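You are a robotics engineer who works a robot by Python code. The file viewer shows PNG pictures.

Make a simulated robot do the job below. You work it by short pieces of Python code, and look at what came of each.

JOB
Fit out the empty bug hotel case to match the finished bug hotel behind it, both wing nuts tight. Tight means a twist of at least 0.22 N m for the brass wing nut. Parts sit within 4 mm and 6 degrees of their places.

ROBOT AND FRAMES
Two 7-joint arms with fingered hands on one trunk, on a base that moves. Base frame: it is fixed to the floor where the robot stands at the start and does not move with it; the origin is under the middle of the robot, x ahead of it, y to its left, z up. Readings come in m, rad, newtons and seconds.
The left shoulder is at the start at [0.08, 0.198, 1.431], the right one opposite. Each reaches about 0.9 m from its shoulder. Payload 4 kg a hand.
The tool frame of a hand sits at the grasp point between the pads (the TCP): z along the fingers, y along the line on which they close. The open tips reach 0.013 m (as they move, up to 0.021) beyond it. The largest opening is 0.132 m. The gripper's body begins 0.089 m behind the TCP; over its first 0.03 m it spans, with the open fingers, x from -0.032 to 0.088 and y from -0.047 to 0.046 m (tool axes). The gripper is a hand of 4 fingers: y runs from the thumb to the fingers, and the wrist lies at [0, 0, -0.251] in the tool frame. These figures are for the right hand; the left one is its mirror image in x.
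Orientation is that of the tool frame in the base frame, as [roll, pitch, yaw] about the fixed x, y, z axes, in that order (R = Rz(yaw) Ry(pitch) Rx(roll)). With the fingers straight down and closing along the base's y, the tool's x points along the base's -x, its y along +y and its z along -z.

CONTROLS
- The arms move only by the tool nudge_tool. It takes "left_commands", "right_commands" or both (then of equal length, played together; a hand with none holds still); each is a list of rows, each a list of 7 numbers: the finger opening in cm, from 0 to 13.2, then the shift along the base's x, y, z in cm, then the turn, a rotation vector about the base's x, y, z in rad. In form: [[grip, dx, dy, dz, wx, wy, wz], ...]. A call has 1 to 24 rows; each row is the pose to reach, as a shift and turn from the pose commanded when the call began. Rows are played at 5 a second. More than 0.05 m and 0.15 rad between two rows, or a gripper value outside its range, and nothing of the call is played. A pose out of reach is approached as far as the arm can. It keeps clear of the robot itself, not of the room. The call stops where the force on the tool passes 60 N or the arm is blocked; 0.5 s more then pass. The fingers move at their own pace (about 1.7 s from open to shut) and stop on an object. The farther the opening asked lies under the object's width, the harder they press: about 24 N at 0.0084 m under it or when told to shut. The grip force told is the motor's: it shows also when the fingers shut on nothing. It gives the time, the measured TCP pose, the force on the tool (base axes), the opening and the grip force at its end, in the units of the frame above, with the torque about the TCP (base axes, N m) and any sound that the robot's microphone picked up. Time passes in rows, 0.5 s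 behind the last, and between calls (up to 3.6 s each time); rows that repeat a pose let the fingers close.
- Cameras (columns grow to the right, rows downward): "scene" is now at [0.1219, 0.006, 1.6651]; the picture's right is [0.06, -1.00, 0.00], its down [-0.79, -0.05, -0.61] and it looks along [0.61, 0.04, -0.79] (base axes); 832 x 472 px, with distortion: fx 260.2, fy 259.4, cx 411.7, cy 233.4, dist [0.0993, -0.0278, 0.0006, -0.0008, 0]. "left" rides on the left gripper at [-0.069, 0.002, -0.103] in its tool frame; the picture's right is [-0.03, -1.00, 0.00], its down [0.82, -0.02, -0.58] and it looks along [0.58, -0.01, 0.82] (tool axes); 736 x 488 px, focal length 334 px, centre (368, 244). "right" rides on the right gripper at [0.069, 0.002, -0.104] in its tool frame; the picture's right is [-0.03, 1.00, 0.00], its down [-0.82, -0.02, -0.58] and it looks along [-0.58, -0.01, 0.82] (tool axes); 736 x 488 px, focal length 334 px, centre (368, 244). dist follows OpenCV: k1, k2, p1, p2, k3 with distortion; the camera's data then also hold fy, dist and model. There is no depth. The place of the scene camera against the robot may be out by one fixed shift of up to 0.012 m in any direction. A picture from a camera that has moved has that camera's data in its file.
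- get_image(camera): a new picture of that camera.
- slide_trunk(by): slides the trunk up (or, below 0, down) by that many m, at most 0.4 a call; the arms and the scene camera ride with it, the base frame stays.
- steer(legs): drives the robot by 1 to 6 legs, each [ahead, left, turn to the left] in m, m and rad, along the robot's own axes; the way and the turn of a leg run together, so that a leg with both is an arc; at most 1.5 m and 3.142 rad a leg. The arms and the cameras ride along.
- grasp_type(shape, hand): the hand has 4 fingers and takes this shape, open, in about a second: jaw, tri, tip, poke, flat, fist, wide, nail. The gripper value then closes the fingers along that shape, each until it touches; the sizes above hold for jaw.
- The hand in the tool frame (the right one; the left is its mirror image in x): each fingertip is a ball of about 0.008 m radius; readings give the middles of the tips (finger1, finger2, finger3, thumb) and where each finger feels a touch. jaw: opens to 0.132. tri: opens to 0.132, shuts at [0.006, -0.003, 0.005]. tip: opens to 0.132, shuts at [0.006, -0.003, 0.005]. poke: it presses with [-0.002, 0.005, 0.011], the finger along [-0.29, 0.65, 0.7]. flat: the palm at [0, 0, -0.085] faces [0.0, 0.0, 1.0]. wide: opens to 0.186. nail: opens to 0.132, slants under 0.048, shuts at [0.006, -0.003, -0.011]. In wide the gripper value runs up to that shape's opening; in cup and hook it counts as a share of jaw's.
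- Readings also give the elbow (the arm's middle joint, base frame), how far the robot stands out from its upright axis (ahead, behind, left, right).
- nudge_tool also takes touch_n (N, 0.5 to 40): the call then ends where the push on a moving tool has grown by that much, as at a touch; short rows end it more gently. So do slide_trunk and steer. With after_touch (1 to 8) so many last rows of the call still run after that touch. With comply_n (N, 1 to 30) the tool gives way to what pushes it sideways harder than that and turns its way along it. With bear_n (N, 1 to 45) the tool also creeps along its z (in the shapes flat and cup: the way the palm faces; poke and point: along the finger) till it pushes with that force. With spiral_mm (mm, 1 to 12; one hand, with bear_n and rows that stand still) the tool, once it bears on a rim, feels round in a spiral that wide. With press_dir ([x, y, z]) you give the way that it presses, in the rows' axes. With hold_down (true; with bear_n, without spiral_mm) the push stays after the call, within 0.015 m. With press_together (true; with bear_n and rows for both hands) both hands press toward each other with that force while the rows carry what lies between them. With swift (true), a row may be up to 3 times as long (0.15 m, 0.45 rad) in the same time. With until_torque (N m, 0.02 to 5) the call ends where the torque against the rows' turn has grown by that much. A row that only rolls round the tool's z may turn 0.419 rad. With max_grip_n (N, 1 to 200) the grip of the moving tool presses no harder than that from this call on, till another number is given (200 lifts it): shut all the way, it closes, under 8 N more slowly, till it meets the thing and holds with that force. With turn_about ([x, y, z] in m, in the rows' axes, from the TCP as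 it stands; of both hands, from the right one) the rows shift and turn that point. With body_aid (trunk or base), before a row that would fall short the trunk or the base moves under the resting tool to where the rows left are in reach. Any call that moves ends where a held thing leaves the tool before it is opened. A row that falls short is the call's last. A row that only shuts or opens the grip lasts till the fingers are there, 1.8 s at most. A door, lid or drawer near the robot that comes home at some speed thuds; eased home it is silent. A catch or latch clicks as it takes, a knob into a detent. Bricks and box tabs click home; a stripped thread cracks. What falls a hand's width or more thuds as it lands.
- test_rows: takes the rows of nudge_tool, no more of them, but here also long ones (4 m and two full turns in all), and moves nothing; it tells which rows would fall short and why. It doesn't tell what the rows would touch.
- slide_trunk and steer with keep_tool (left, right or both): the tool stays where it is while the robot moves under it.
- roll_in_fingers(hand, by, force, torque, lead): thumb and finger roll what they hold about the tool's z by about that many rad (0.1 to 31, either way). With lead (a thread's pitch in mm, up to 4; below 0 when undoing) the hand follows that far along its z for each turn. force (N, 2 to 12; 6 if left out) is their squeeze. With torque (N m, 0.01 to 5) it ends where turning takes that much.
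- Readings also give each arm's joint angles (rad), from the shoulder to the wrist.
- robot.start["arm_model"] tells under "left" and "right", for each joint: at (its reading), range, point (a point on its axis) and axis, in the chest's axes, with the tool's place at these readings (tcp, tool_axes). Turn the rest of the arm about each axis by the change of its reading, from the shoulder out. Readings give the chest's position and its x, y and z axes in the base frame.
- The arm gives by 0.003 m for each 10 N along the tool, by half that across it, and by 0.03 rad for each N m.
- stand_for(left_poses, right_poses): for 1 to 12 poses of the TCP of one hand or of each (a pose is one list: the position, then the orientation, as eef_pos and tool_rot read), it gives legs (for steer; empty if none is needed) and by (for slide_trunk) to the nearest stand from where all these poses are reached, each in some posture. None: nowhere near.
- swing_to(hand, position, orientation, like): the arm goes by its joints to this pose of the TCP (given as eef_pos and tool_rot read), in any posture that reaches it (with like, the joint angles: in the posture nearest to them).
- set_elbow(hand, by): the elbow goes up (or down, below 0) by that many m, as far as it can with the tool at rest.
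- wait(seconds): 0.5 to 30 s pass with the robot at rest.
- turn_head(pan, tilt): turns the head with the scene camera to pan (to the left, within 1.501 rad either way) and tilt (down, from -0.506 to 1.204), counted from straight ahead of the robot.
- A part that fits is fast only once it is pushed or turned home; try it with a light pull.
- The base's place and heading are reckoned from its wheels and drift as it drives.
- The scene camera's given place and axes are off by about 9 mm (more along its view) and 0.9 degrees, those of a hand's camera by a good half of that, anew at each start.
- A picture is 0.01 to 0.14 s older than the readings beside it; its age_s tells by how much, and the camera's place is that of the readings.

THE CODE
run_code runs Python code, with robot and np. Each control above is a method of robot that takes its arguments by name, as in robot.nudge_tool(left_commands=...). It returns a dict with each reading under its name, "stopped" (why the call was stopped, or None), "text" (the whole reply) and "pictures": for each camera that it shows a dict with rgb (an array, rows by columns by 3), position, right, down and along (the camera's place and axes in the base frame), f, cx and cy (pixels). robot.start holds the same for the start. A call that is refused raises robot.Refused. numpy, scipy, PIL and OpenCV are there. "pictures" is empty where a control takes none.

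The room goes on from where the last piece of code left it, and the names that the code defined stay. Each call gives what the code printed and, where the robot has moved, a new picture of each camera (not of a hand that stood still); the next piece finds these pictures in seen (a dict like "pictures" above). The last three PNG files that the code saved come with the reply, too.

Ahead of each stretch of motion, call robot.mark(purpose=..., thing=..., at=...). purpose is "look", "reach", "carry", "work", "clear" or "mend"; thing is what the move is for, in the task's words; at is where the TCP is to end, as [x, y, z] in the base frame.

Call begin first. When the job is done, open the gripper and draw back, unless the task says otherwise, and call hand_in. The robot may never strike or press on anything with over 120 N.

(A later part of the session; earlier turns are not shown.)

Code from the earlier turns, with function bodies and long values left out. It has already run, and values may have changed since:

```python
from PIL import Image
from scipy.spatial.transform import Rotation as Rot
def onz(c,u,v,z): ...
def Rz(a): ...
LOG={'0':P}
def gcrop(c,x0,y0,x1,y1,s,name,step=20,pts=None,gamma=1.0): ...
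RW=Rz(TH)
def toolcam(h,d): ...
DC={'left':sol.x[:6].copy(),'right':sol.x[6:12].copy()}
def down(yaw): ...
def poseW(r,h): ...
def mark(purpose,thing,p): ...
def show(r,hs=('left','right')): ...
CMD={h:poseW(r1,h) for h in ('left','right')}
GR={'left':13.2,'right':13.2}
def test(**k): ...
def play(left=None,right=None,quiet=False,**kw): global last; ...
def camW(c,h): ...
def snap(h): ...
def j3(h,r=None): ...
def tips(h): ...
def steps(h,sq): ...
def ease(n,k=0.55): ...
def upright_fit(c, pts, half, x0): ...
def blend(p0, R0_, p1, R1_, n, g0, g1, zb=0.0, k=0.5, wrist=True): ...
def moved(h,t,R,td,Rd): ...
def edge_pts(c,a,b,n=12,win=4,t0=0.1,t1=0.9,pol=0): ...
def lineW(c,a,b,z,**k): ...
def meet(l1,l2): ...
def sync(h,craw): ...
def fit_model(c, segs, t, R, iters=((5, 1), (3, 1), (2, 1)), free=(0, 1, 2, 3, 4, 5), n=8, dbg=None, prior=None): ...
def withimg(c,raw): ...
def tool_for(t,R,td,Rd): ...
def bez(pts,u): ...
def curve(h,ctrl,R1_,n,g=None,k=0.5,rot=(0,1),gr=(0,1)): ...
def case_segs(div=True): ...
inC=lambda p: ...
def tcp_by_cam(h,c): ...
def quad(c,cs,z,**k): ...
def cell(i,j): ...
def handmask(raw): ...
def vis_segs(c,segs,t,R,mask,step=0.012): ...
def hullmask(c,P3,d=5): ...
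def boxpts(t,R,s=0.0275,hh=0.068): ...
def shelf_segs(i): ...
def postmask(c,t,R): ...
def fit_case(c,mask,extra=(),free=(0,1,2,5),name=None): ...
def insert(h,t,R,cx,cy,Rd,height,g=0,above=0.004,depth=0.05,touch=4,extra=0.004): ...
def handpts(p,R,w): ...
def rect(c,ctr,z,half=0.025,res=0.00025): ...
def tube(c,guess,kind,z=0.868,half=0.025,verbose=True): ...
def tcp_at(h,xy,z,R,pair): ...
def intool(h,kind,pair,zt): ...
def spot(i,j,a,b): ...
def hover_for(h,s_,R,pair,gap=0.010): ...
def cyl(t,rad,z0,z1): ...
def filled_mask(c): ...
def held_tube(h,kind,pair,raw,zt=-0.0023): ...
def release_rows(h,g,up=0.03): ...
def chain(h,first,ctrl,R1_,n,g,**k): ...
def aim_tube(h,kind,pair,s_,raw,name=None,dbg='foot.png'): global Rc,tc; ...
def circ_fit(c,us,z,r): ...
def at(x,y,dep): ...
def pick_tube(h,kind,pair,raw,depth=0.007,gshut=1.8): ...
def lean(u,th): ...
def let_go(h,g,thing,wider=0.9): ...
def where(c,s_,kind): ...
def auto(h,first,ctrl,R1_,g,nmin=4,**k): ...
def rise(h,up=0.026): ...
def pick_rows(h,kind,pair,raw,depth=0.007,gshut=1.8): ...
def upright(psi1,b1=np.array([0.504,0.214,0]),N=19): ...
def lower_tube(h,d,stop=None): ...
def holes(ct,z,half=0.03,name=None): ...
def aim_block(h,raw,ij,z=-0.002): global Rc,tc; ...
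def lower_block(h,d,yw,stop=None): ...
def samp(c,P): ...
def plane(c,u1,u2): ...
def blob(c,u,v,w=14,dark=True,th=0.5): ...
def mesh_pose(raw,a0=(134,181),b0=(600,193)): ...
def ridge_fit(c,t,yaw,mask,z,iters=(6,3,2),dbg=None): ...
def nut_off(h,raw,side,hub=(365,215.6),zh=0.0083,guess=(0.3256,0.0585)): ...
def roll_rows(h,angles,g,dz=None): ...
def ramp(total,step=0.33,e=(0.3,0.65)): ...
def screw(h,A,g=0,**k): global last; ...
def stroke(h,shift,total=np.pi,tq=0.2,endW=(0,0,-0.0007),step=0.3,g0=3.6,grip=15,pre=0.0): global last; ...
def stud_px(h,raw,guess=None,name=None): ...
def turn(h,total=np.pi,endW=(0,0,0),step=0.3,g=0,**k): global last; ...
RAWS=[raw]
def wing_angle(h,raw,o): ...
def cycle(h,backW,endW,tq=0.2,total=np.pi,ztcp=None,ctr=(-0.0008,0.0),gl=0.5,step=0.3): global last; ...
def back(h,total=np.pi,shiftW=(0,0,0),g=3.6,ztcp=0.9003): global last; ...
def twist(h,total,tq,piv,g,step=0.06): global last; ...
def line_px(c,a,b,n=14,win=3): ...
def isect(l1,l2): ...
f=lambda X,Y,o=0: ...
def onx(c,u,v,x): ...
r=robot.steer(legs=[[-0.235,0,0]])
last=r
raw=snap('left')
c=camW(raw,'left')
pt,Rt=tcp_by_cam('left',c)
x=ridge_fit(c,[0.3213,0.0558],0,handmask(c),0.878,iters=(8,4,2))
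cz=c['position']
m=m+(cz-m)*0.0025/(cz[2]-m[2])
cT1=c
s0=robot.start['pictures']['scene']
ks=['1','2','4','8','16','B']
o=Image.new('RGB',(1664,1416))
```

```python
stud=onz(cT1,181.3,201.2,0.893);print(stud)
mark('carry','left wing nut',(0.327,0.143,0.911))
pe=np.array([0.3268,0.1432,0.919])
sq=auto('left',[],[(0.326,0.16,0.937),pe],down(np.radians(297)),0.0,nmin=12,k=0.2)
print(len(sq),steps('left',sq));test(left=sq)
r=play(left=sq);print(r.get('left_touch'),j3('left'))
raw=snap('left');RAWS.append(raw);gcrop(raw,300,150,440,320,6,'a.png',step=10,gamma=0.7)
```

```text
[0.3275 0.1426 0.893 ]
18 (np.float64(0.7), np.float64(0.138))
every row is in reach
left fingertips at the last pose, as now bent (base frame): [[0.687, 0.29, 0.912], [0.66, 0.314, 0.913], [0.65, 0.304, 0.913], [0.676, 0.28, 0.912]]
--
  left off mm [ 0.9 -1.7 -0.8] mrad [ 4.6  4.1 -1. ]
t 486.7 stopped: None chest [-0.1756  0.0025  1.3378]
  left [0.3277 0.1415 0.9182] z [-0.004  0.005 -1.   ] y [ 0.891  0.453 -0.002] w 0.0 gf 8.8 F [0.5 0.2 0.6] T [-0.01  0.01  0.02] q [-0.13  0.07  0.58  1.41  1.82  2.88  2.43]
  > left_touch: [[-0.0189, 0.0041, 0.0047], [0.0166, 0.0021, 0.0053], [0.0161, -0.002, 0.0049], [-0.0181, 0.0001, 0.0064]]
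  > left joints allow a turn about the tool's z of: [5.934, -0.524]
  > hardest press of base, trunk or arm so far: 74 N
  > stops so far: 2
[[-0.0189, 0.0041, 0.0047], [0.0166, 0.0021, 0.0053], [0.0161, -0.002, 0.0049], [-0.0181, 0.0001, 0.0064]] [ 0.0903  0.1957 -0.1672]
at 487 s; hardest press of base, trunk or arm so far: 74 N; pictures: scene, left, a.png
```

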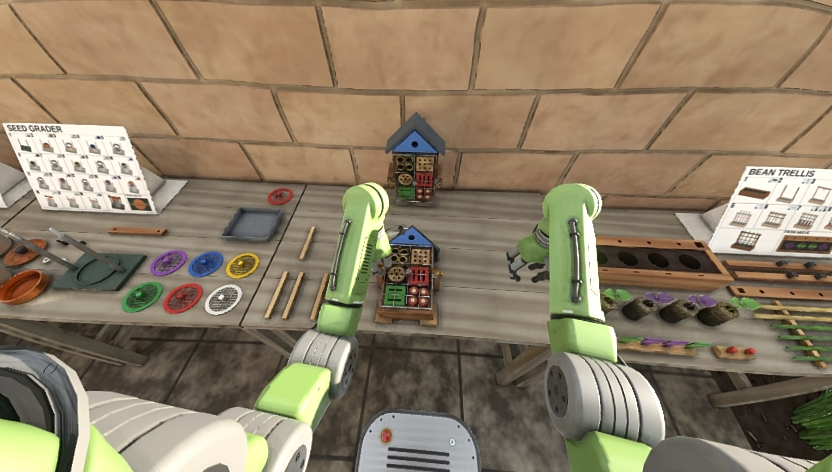

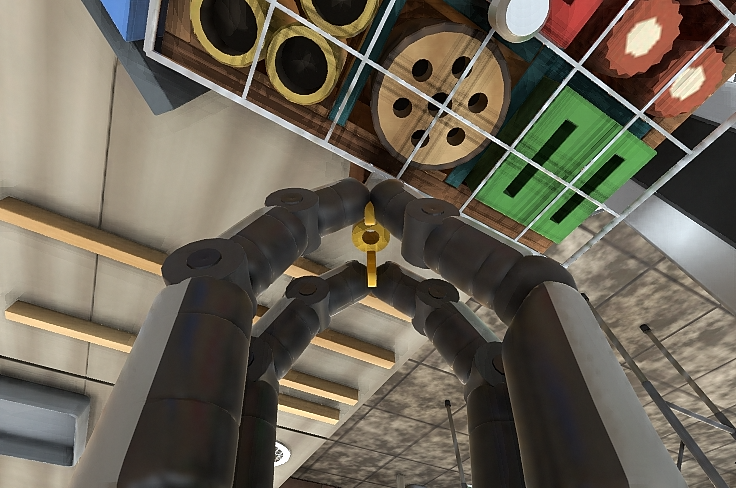

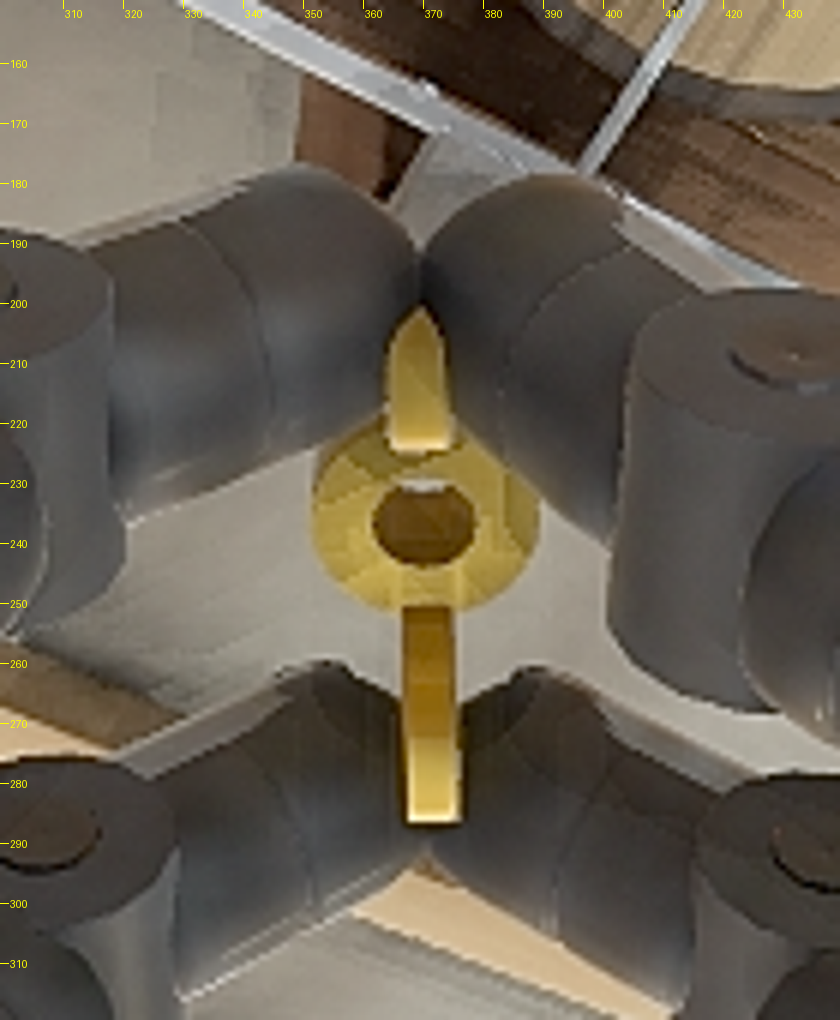

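```python
d=nut_off('left',raw,+1,hub=(370.2,236.3),zh=0.0096,guess=(0.3265,0.0566))
c=camW(raw,'left');x=ridge_fit(c,[0.3265,0.0566],0,handmask(c),0.878,dbg='a.png');print(tcp_by_cam('left',c),c['position'])
ct=withimg(toolcam('left',DC['left']),raw);print(onz(ct,370.2,236.3,0.0096),np.linalg.norm(onz(ct,351.2,236,0.0096)-onz(ct,389.2,236,0.0096)))
```

```text
wires: 73/82 inliers rms 0.14 [0.3239 0.0569] yaw -0.16 z 0.8769
  stud tip [0.3245 0.1433 0.8919] nut foot [0.3296 0.1413 0.8985] to go [-5.1  1.9 -6.6]
  wires: 73/82 inliers rms 0.14 [0.3239 0.0569] yaw -0.16 z 0.8769
(array([0.3286, 0.1414, 0.9171]), array([[-0.4515,  0.8923, -0.003 ],
       [ 0.8922,  0.4515,  0.0047],
       [ 0.0056, -0.0006, -1.    ]])) [0.3654 0.077  1.0151]
[-0.0006  0.0009  0.0096] 0.014835863242195975
at 487 s; hardest press of base, trunk or arm so far: 74 N; pictures: a.png
```

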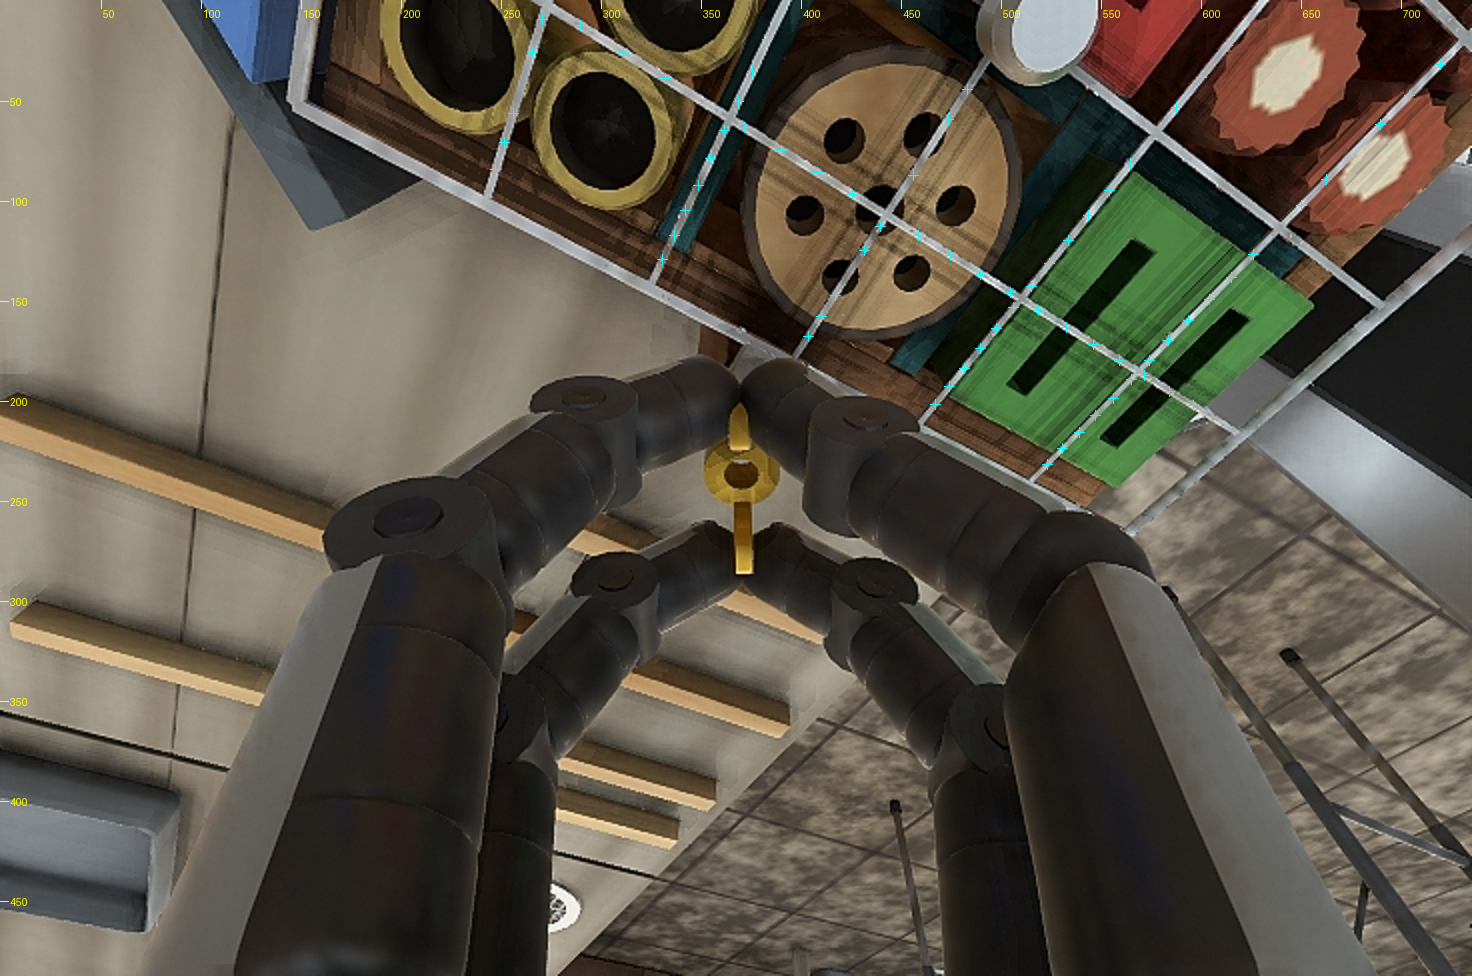

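```python
p0,R0=CMD['left'];R1=Rot.from_rotvec([-0.002,-0.003,0]).as_matrix()@R0;pe=p0+[-0.0042,0.0019,-0.0045]
r=play(left=[(p0+[-0.003,0.0014,-0.002],R1,0.0),(pe,R1,0.0)],touch_n=2.5)
raw=snap('left');RAWS.append(raw);gcrop(raw,300,150,440,320,6,'a.png',step=10,gamma=0.7)
d=nut_off('left',raw,+1,hub=(370.2,236.3),zh=0.0096,guess=(0.3245,0.0572));print('with stud offset',(d*1000+[0.9,0,0]).round(1),tcp_by_cam('left',camW(raw,'left'))[1][:,2])
```

```text
left off mm [ 1.5 -1.  -0.2] mrad [-2.6 -3.4 -5. ]
t 487.6 stopped: None chest [-0.1757  0.0026  1.3378]
  left [0.3241 0.1441 0.9143] z [ 0.006 -0.005 -1.   ] y [0.893 0.45  0.004] w 0.0 gf 8.7 F [-0.1 -0.2 -0.6] T [-0.02  0.02 -0.01] q [-0.12  0.06  0.55  1.46  1.85  2.86  2.45]
  > left_touch: [[-0.0188, 0.0041, 0.0055], [0.0166, 0.002, 0.0049], [0.0155, -0.0025, 0.0041], [-0.018, -0.0008, 0.0058]]
  > left joints allow a turn about the tool's z of: [5.934, -0.524]
  > hardest press of base, trunk or arm so far: 74 N
  > stops so far: 2
  wires: 68/77 inliers rms 0.14 [0.3238 0.0569] yaw -0.19 z 0.8772
  stud tip [0.3244 0.1433 0.8922] nut foot [0.3264 0.1439 0.8951] to go [-2.  -0.6 -2.9]
with stud offset [-1.1 -0.6 -2.9] [ 0.0051 -0.004  -1.    ]
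at 488 s; hardest press of base, trunk or arm so far: 74 N; pictures: scene, left, a.png
```

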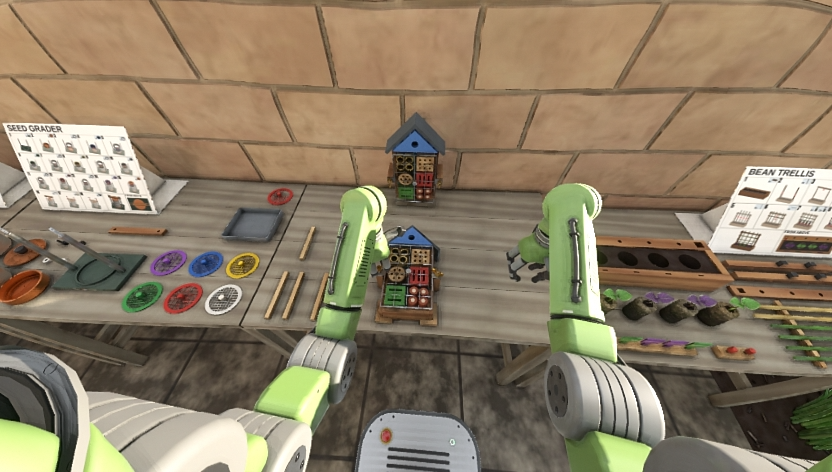

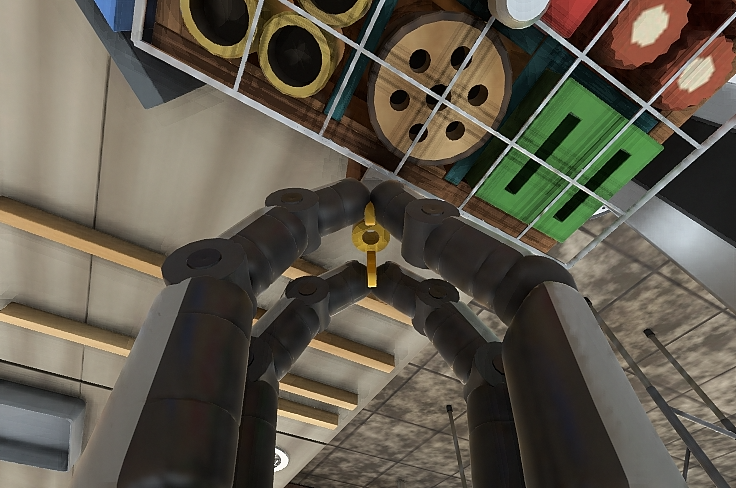

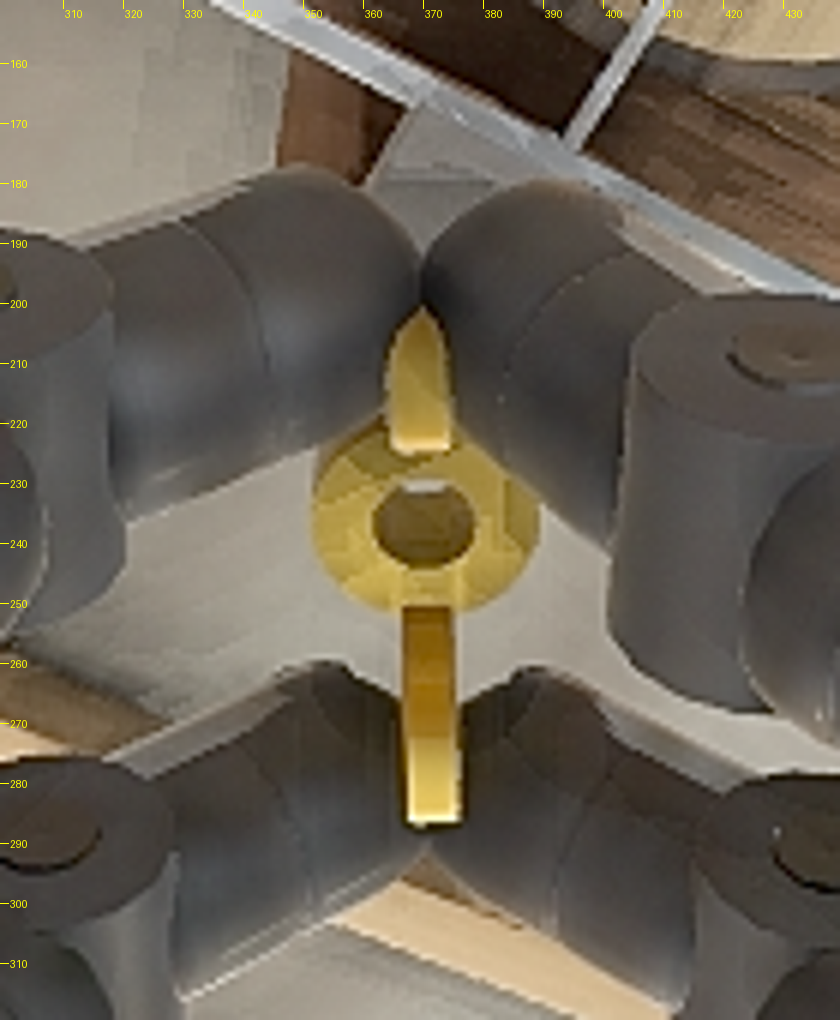

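```python
p0,R0=CMD['left'];R1=Rot.from_rotvec([0.002,0.002,0]).as_matrix()@R0;s=np.array([-0.0013,-0.0005,0])
mark('carry','left wing nut',(0.323,0.1436,0.903))
r=play(left=[(p0+s-[0,0,z],R1,0.0) for z in (0.001,0.0025,0.004,0.0055,0.007,0.0085,0.010,0.0115,0.013)],touch_n=2.5);print(r.get('left_touch'))
raw=snap('left');RAWS.append(raw);gcrop(raw,300,150,440,320,6,'a.png',step=10,gamma=0.7)
d=nut_off('left',raw,+1,hub=(370.2,236.3),zh=0.0096,guess=(0.3245,0.0572));print('with stud offset',(d*1000+[0.9,0,0]).round(1),tcp_by_cam('left',camW(raw,'left'))[1][:,2])
```

```text
left off mm [ 2.7 -0.4  3.5] mrad [-4.2 -1.8 -2. ]
t 489.7 stopped: stopped in row 8 (left hand): the force on the tool changed by as much as was asked; the commanded pose now lies on the row's line, as far along as the tool got chest [-0.1759  0.003   1.3378]
  left [0.324  0.1442 0.905 ] z [ 0.003 -0.004 -1.   ] y [0.892 0.452 0.001] w 0.0 gf 10.4 F [ 0.3  2.1 -1.2] T [-0.12 -0.05 -0.01] q [-0.12  0.09  0.48  1.5   1.9   2.81  2.49]
  > left_touch: [[-0.0189, 0.0042, 0.0059], [0.016, 0.0021, 0.0042], [0.0156, -0.0018, 0.0039], [-0.0181, 0.0, 0.0059]]
  > left joints allow a turn about the tool's z of: [5.934, -0.524]
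  > hardest press of base, trunk or arm so far: 74 N
  > stops so far: 2
  > stopped in row 8 (left hand): the force on the tool changed by as much as was asked; the commanded pose now lies on the row's line, as far along as the tool got
[[-0.0189, 0.0042, 0.0059], [0.016, 0.0021, 0.0042], [0.0156, -0.0018, 0.0039], [-0.0181, 0.0, 0.0059]]
  wires: 69/78 inliers rms 0.13 [0.3229 0.0574] yaw -0.04 z 0.8775
  stud tip [0.3232 0.1439 0.8925] nut foot [0.3238 0.1444 0.8857] to go [-0.6 -0.6  6.7]
with stud offset [ 0.3 -0.6  6.7] [ 0.0068 -0.006  -1.    ]
at 490 s; hardest press of base, trunk or arm so far: 74 N; pictures: scene, left, a.png
```

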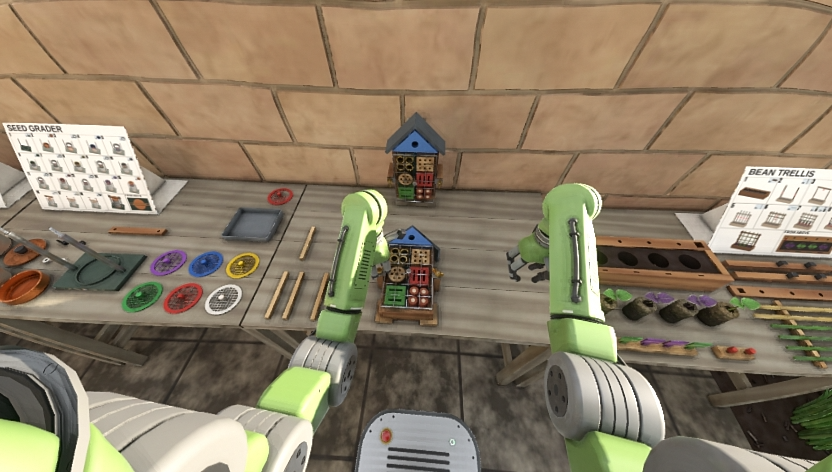

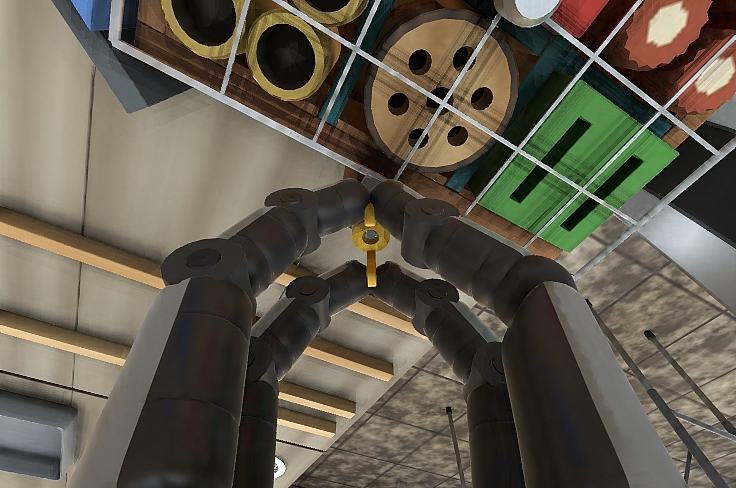

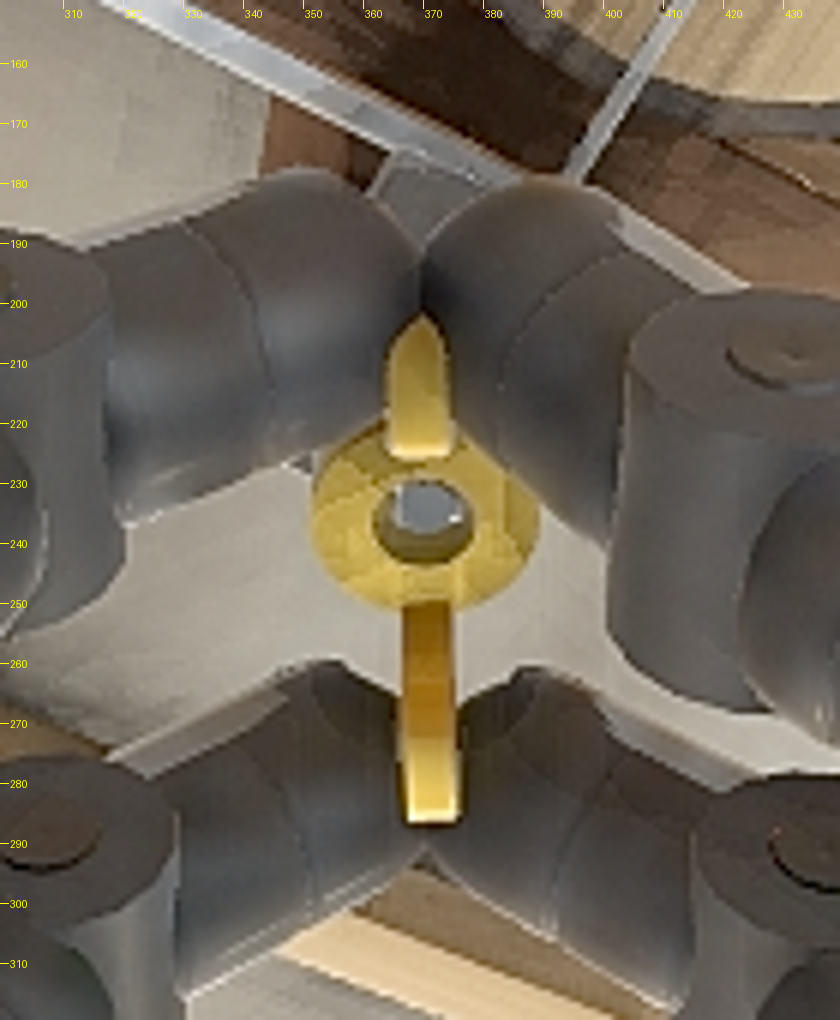

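```python
mark('work','left wing nut',(0.324,0.1442,0.902))
A=ramp(5.6,0.33);print(len(A));print(robot.test_rows(left_commands=roll_rows('left',A,0))['text'][:300])
r=screw('left',A,0,bear_n=4,until_torque=0.22);print(r.get('left_touch'),r['left_fingertips'])
raw=snap('left');RAWS.append(raw);gcrop(raw,300,150,440,320,6,'a.png',step=10,gamma=0.7)
```

```text
20
every row is in reach
left fingertips at the last pose, as now bent (base frame): [[0.681, 0.302, 0.9], [0.645, 0.305, 0.9], [0.643, 0.291, 0.9], [0.679, 0.289, 0.899]]
t 494.1 stopped: None chest [-0.177   0.0026  1.3375]
  left [0.3225 0.1433 0.9038] z [ 0.005  0.001 -1.   ] y [0.402 0.916 0.003] w 0.0 gf 12.4 F [-1.2  0.9  3.9] T [-0.02 -0.1   0.03] q [-0.13 -0.3   1.37  0.71  2.36  2.21 -2.64]
  > left_touch: [[-0.0191, 0.0037, 0.0057], [0.0161, 0.0013, 0.0042], [0.0152, -0.003, 0.004], [-0.0171, 0.0006, 0.0048]]
  > left joints allow a turn about the tool's z of: [0.349, -6.109]
  > hardest press of base, trunk or arm so far: 74 N
  > stops so far: 2
  sank 1.2 mm, q7 turned -5.13
[[-0.0191, 0.0037, 0.0057], [0.0161, 0.0013, 0.0042], [0.0152, -0.003, 0.004], [-0.0171, 0.0006, 0.0048]] [[-0.0181, 0.009, 0.0051], [0.018, 0.0065, 0.005], [0.0174, -0.0076, 0.005], [-0.0183, -0.0035, 0.0044]]
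at 494 s; hardest press of base, trunk or arm so far: 74 N; pictures: scene, left, a.png
```

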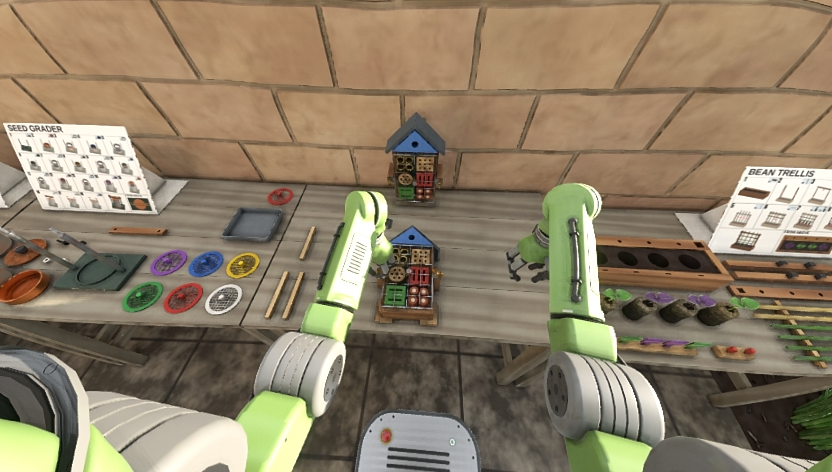

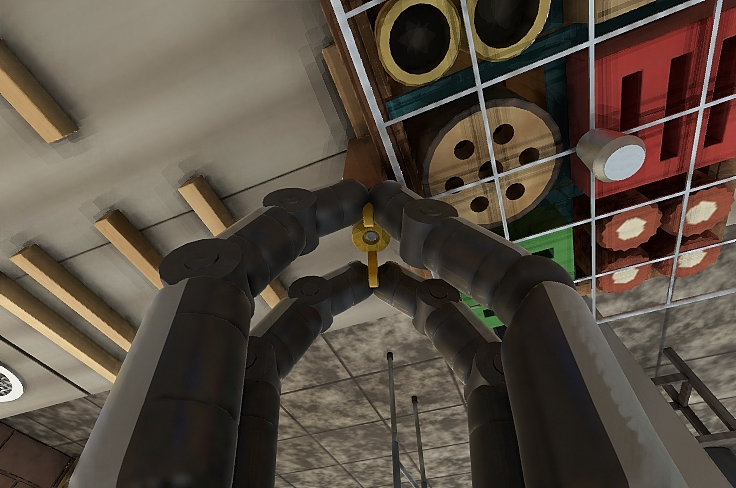

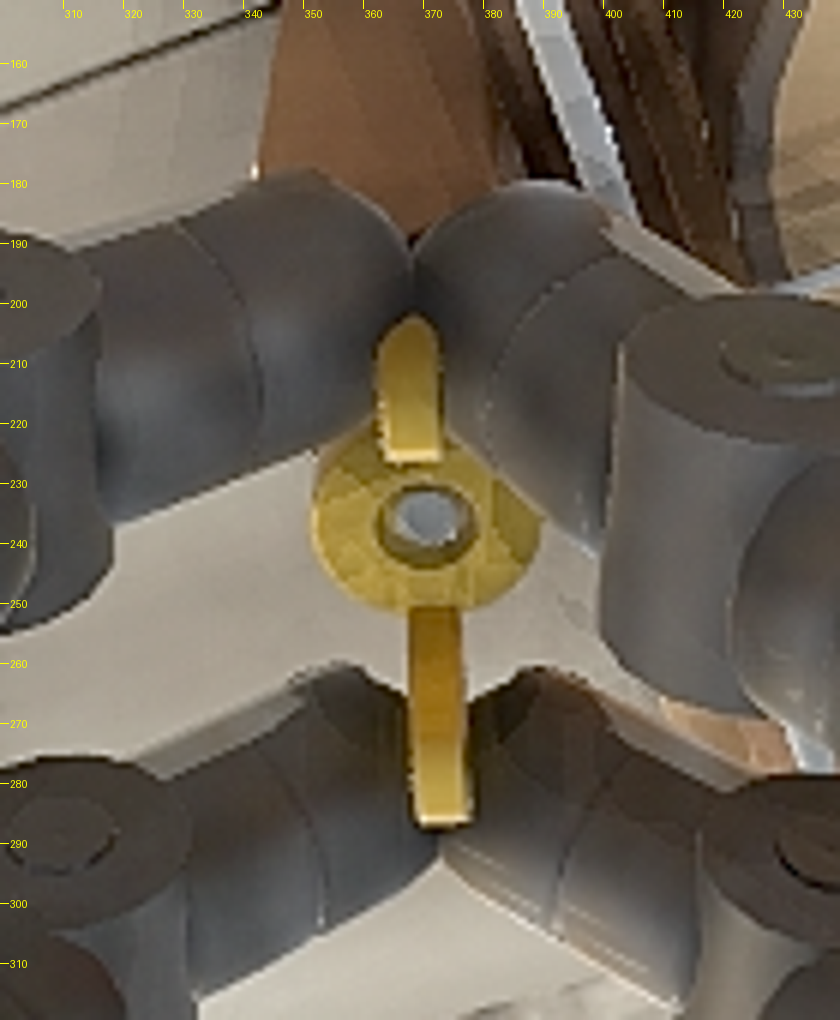

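```python
def cycleL(z,backW=(0,0,0),endW=(0,0,0),tq=0.2,total=np.pi,ctr=(-0.0004,0.0008),gl=0.5,step=0.3):
    global last
    h='left';back(h,shiftW=backW,ztcp=z);raw=snap(h);RAWS.append(raw);o=stud_px(h,raw,name='b.png');assert o is not None and np.linalg.norm(o)<0.007
    an=wing_angle(h,raw,o);assert abs(an)<0.5
    p0,R0=poseW(last,h);dW=R0@np.r_[o-ctr,0];print('  centring W',(dW*1000).round(1));sh=(RW@dW)*100;A=ramp(total-an,step);e=RW@np.array(endW)*100;an=float(np.clip(an,-0.14,0.14))
    rows=[[gl]+list(sh)+[0,0,-an]]*2+[[gl]+list(sh+e*a/total)+[0,0,-an-a] for a in A]
    r=robot.nudge_tool(left_commands=[list(map(float,x)) for x in rows],until_torque=tq,max_grip_n=20);last=r;GR[h]=gl;CMD[h]=poseW(r,h);show(r,[h])
    R1=CMD[h][1];print('  hand turned %.0f deg'%(np.degrees(np.arctan2(R0[1,0],R0[0,0])-np.arctan2(R1[1,0],R1[0,0]))%360),r[h+'_fingertips'])
    raw=snap(h);RAWS.append(raw);o=stud_px(h,raw,name='a.png')
    if o is not None: print('  end off W',((R1@np.r_[o-ctr,0])*1000).round(1))
    return r
mark('work','left wing nut',(0.3225,0.1433,0.902))
r=cycleL(0.9028)
```

```text
back: touch None [0.3224 0.1432 0.9006]
  stud in hand [ 3.5 -1.1] 4.2 z 0.0076
  wings at 1 deg 1398
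  centring W [4.3 0.2 0. ]
t 501.6 stopped: None chest [-0.1774  0.0032  1.3427]
  left [0.3261 0.144  0.9006] z [-0.004  0.007 -1.   ] y [0.406 0.914 0.005] w 0.0068 gf 6.9 F [-5.6  0.7 -0.2] T [0.02 0.03 0.01] q [-0.13 -0.26  1.32  0.72  2.35  2.21 -2.64]
  > left_touch: [[-0.0202, 0.0033, 0.0049], [0.0162, 0.0008, 0.0018], [0.0166, -0.002, 0.0034], [-0.0182, -0.0008, 0.0027]]
  > left joints allow a turn about the tool's z of: [0.524, -6.109]
  > hardest press of base, trunk or arm so far: 74 N
  > stops so far: 2
  hand turned 180 deg [[-0.0177, 0.0088, 0.0039], [0.018, 0.0066, 0.0029], [0.0187, -0.0079, 0.0026], [-0.0172, -0.0072, 0.0032]]
  stud in hand [ 0.4 -0. ] 4.5 z 0.0076
  end off W [-1.1 -0.4  0. ]
at 502 s; hardest press of base, trunk or arm so far: 74 N; pictures: scene, left, b.png, a.png
```

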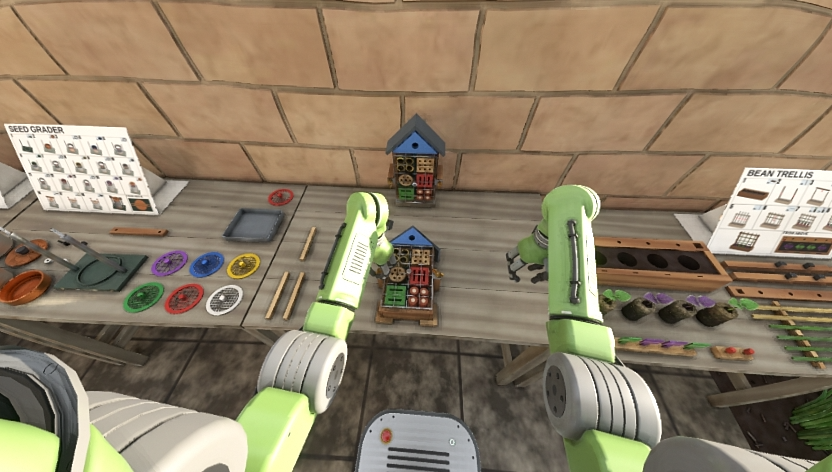

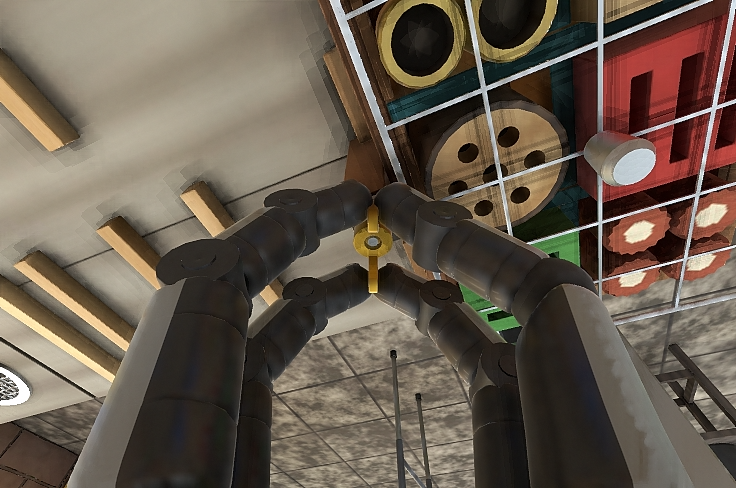

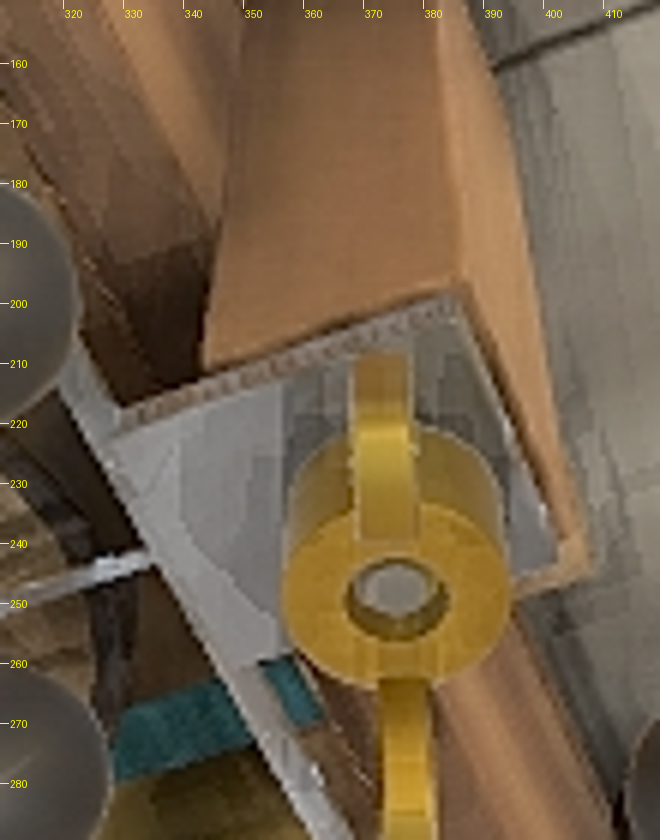

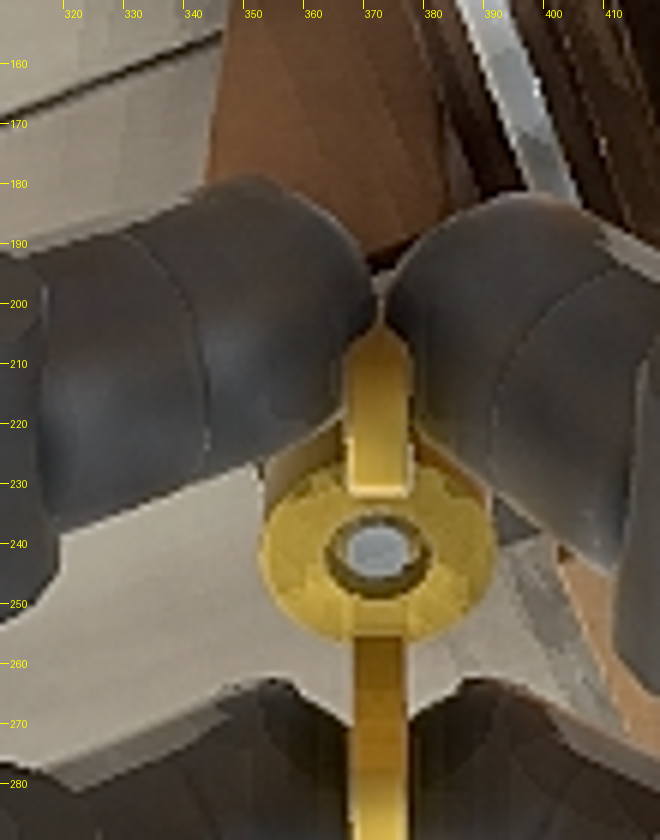

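```python
r=cycleL(0.9010,backW=(0,0,0),endW=(-0.0033,-0.0003,0))
```

```text
back: touch None [0.327  0.1435 0.9003]
  stud in hand [ 1.4 -0.3] 4.2 z 0.0073
  wings at 1 deg 1432
  centring W [ 2.1  0.3 -0. ]
t 509.4 stopped: None chest [-0.1759  0.0043  1.3451]
  left [0.3252 0.1432 0.8999] z [-0.     0.004 -1.   ] y [0.402 0.916 0.004] w 0.009 gf 11.9 F [-3.2  1.3 -0.4] T [-0.01 -0.02  0.01] q [-0.13 -0.26  1.29  0.74  2.35  2.21 -2.64]
  > left_touch: [[-0.0181, 0.0019, 0.003], [0.0153, 0.0021, 0.0007], [0.0147, -0.0014, 0.0018], [-0.0179, -0.002, 0.0035]]
  > left joints allow a turn about the tool's z of: [0.349, -6.109]
  > hardest press of base, trunk or arm so far: 74 N
  > stops so far: 2
  hand turned 180 deg [[-0.0179, 0.0074, 0.0034], [0.0183, 0.0071, 0.0026], [0.0178, -0.0065, 0.0029], [-0.018, -0.0072, 0.003]]
  stud in hand [-0.8 -0.1] 4.9 z 0.0069
  end off W [ 0.1 -1.  -0. ]
at 509 s; hardest press of base, trunk or arm so far: 74 N; pictures: scene, b.png, a.png
```

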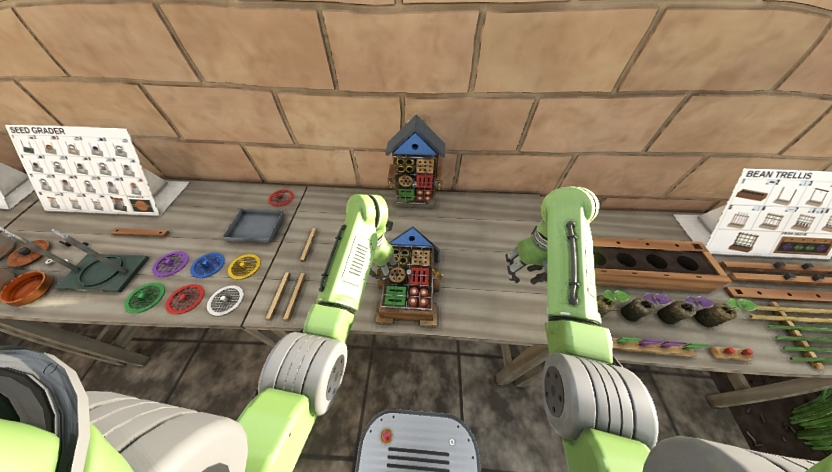

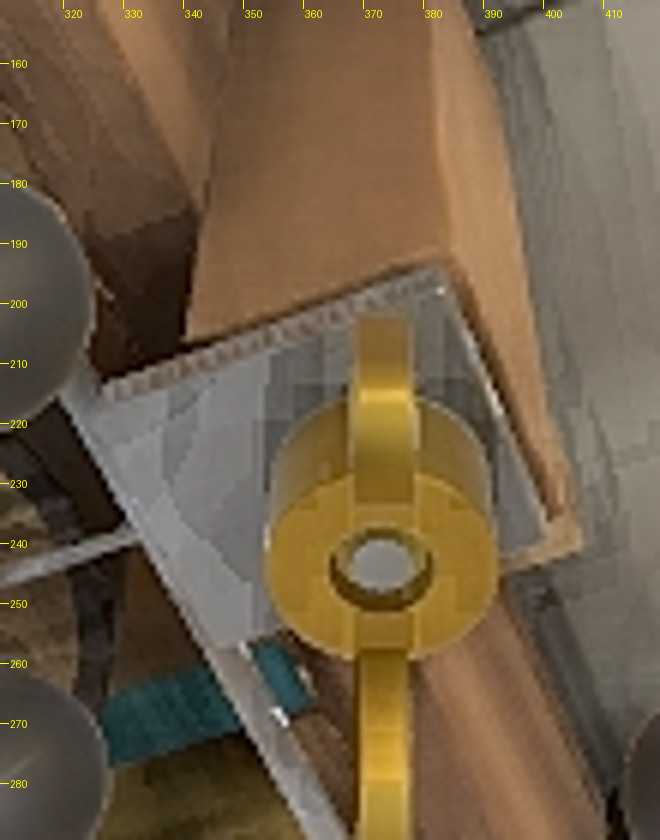

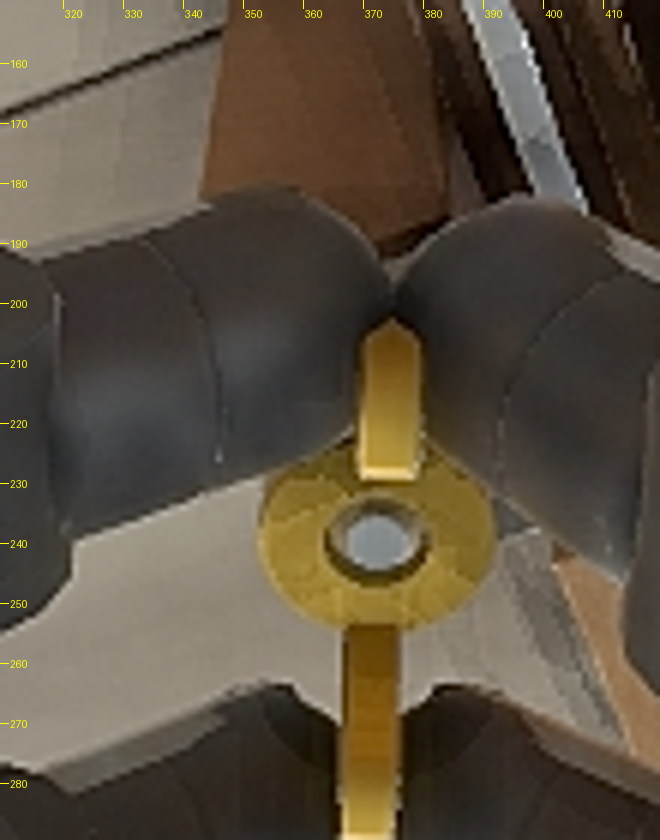

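```python
r=cycleL(0.9008,backW=(0.0035,0.0003,0),endW=(-0.0045,-0.0006,0))
if not r['stopped']: r=cycleL(0.9008,backW=(0.0045,0.0006,0),endW=(-0.0045,-0.0006,0))
```

```text
back: touch None [0.3288 0.1443 0.9021]
  stud in hand [-0.4  1.6] 4.6 z 0.0091
  wings at 4 deg 1450
  centring W [-0.3 -0.8  0. ]
t 516.5 stopped: None chest [-0.1754  0.0035  1.3449]
  left [0.3251 0.1423 0.9035] z [-0.     0.002 -1.   ] y [0.402 0.916 0.002] w 0.004 gf 0.0 F [ 0.5  2.1 -0.7] T [0.   0.01 0.09] q [-0.13 -0.26  1.27  0.78  2.34  2.24 -2.65]
  > left_touch: [[-0.0192, 0.0037, 0.005], -, -, -]
  > left joints allow a turn about the tool's z of: [0.524, -6.109]
  > hardest press of base, trunk or arm so far: 74 N
  > stops so far: 2
  hand turned 180 deg [[-0.0183, 0.0103, 0.0051], [0.0191, 0.0107, 0.0054], [0.0189, -0.0092, 0.0044], [-0.0177, -0.0102, 0.0053]]
  stud in hand [0.9 1.5] 4.7 z 0.0105
  end off W [-0.9  1.1  0. ]
  back: touch None [0.3291 0.1427 0.899 ]
  stud in hand [-1.3  1.3] 5.0 z 0.006
  wings at 3 deg 1416
  centring W [-1.  -0.1  0. ]
t 523.2 stopped: None chest [-0.1754  0.0035  1.3449]
  left [0.3236 0.1439 0.8993] z [-0.002  0.004 -1.   ] y [0.409 0.912 0.003] w 0.0044 gf 0.2 F [ 0.6  2.6 -0.4] T [ 0.02 -0.01  0.05] q [-0.13 -0.26  1.26  0.77  2.34  2.23 -2.65]
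  > left_touch: [[-0.0186, 0.0041, 0.0048], -, -, -]
  > left joints allow a turn about the tool's z of: [0.524, -6.109]
  > hardest press of base, trunk or arm so far: 74 N
  > stops so far: 2
  hand turned 180 deg [[-0.0173, 0.0105, 0.0054], [0.0184, 0.0114, 0.0043], [0.0187, -0.0092, 0.0059], [-0.0186, -0.0103, 0.0052]]
  stud in hand [-1.   0.7] 5.3 z 0.0063
  end off W [ 0.5 -0.3 -0. ]
at 523 s; hardest press of base, trunk or arm so far: 74 N; pictures: scene, left, b.png, a.png
```

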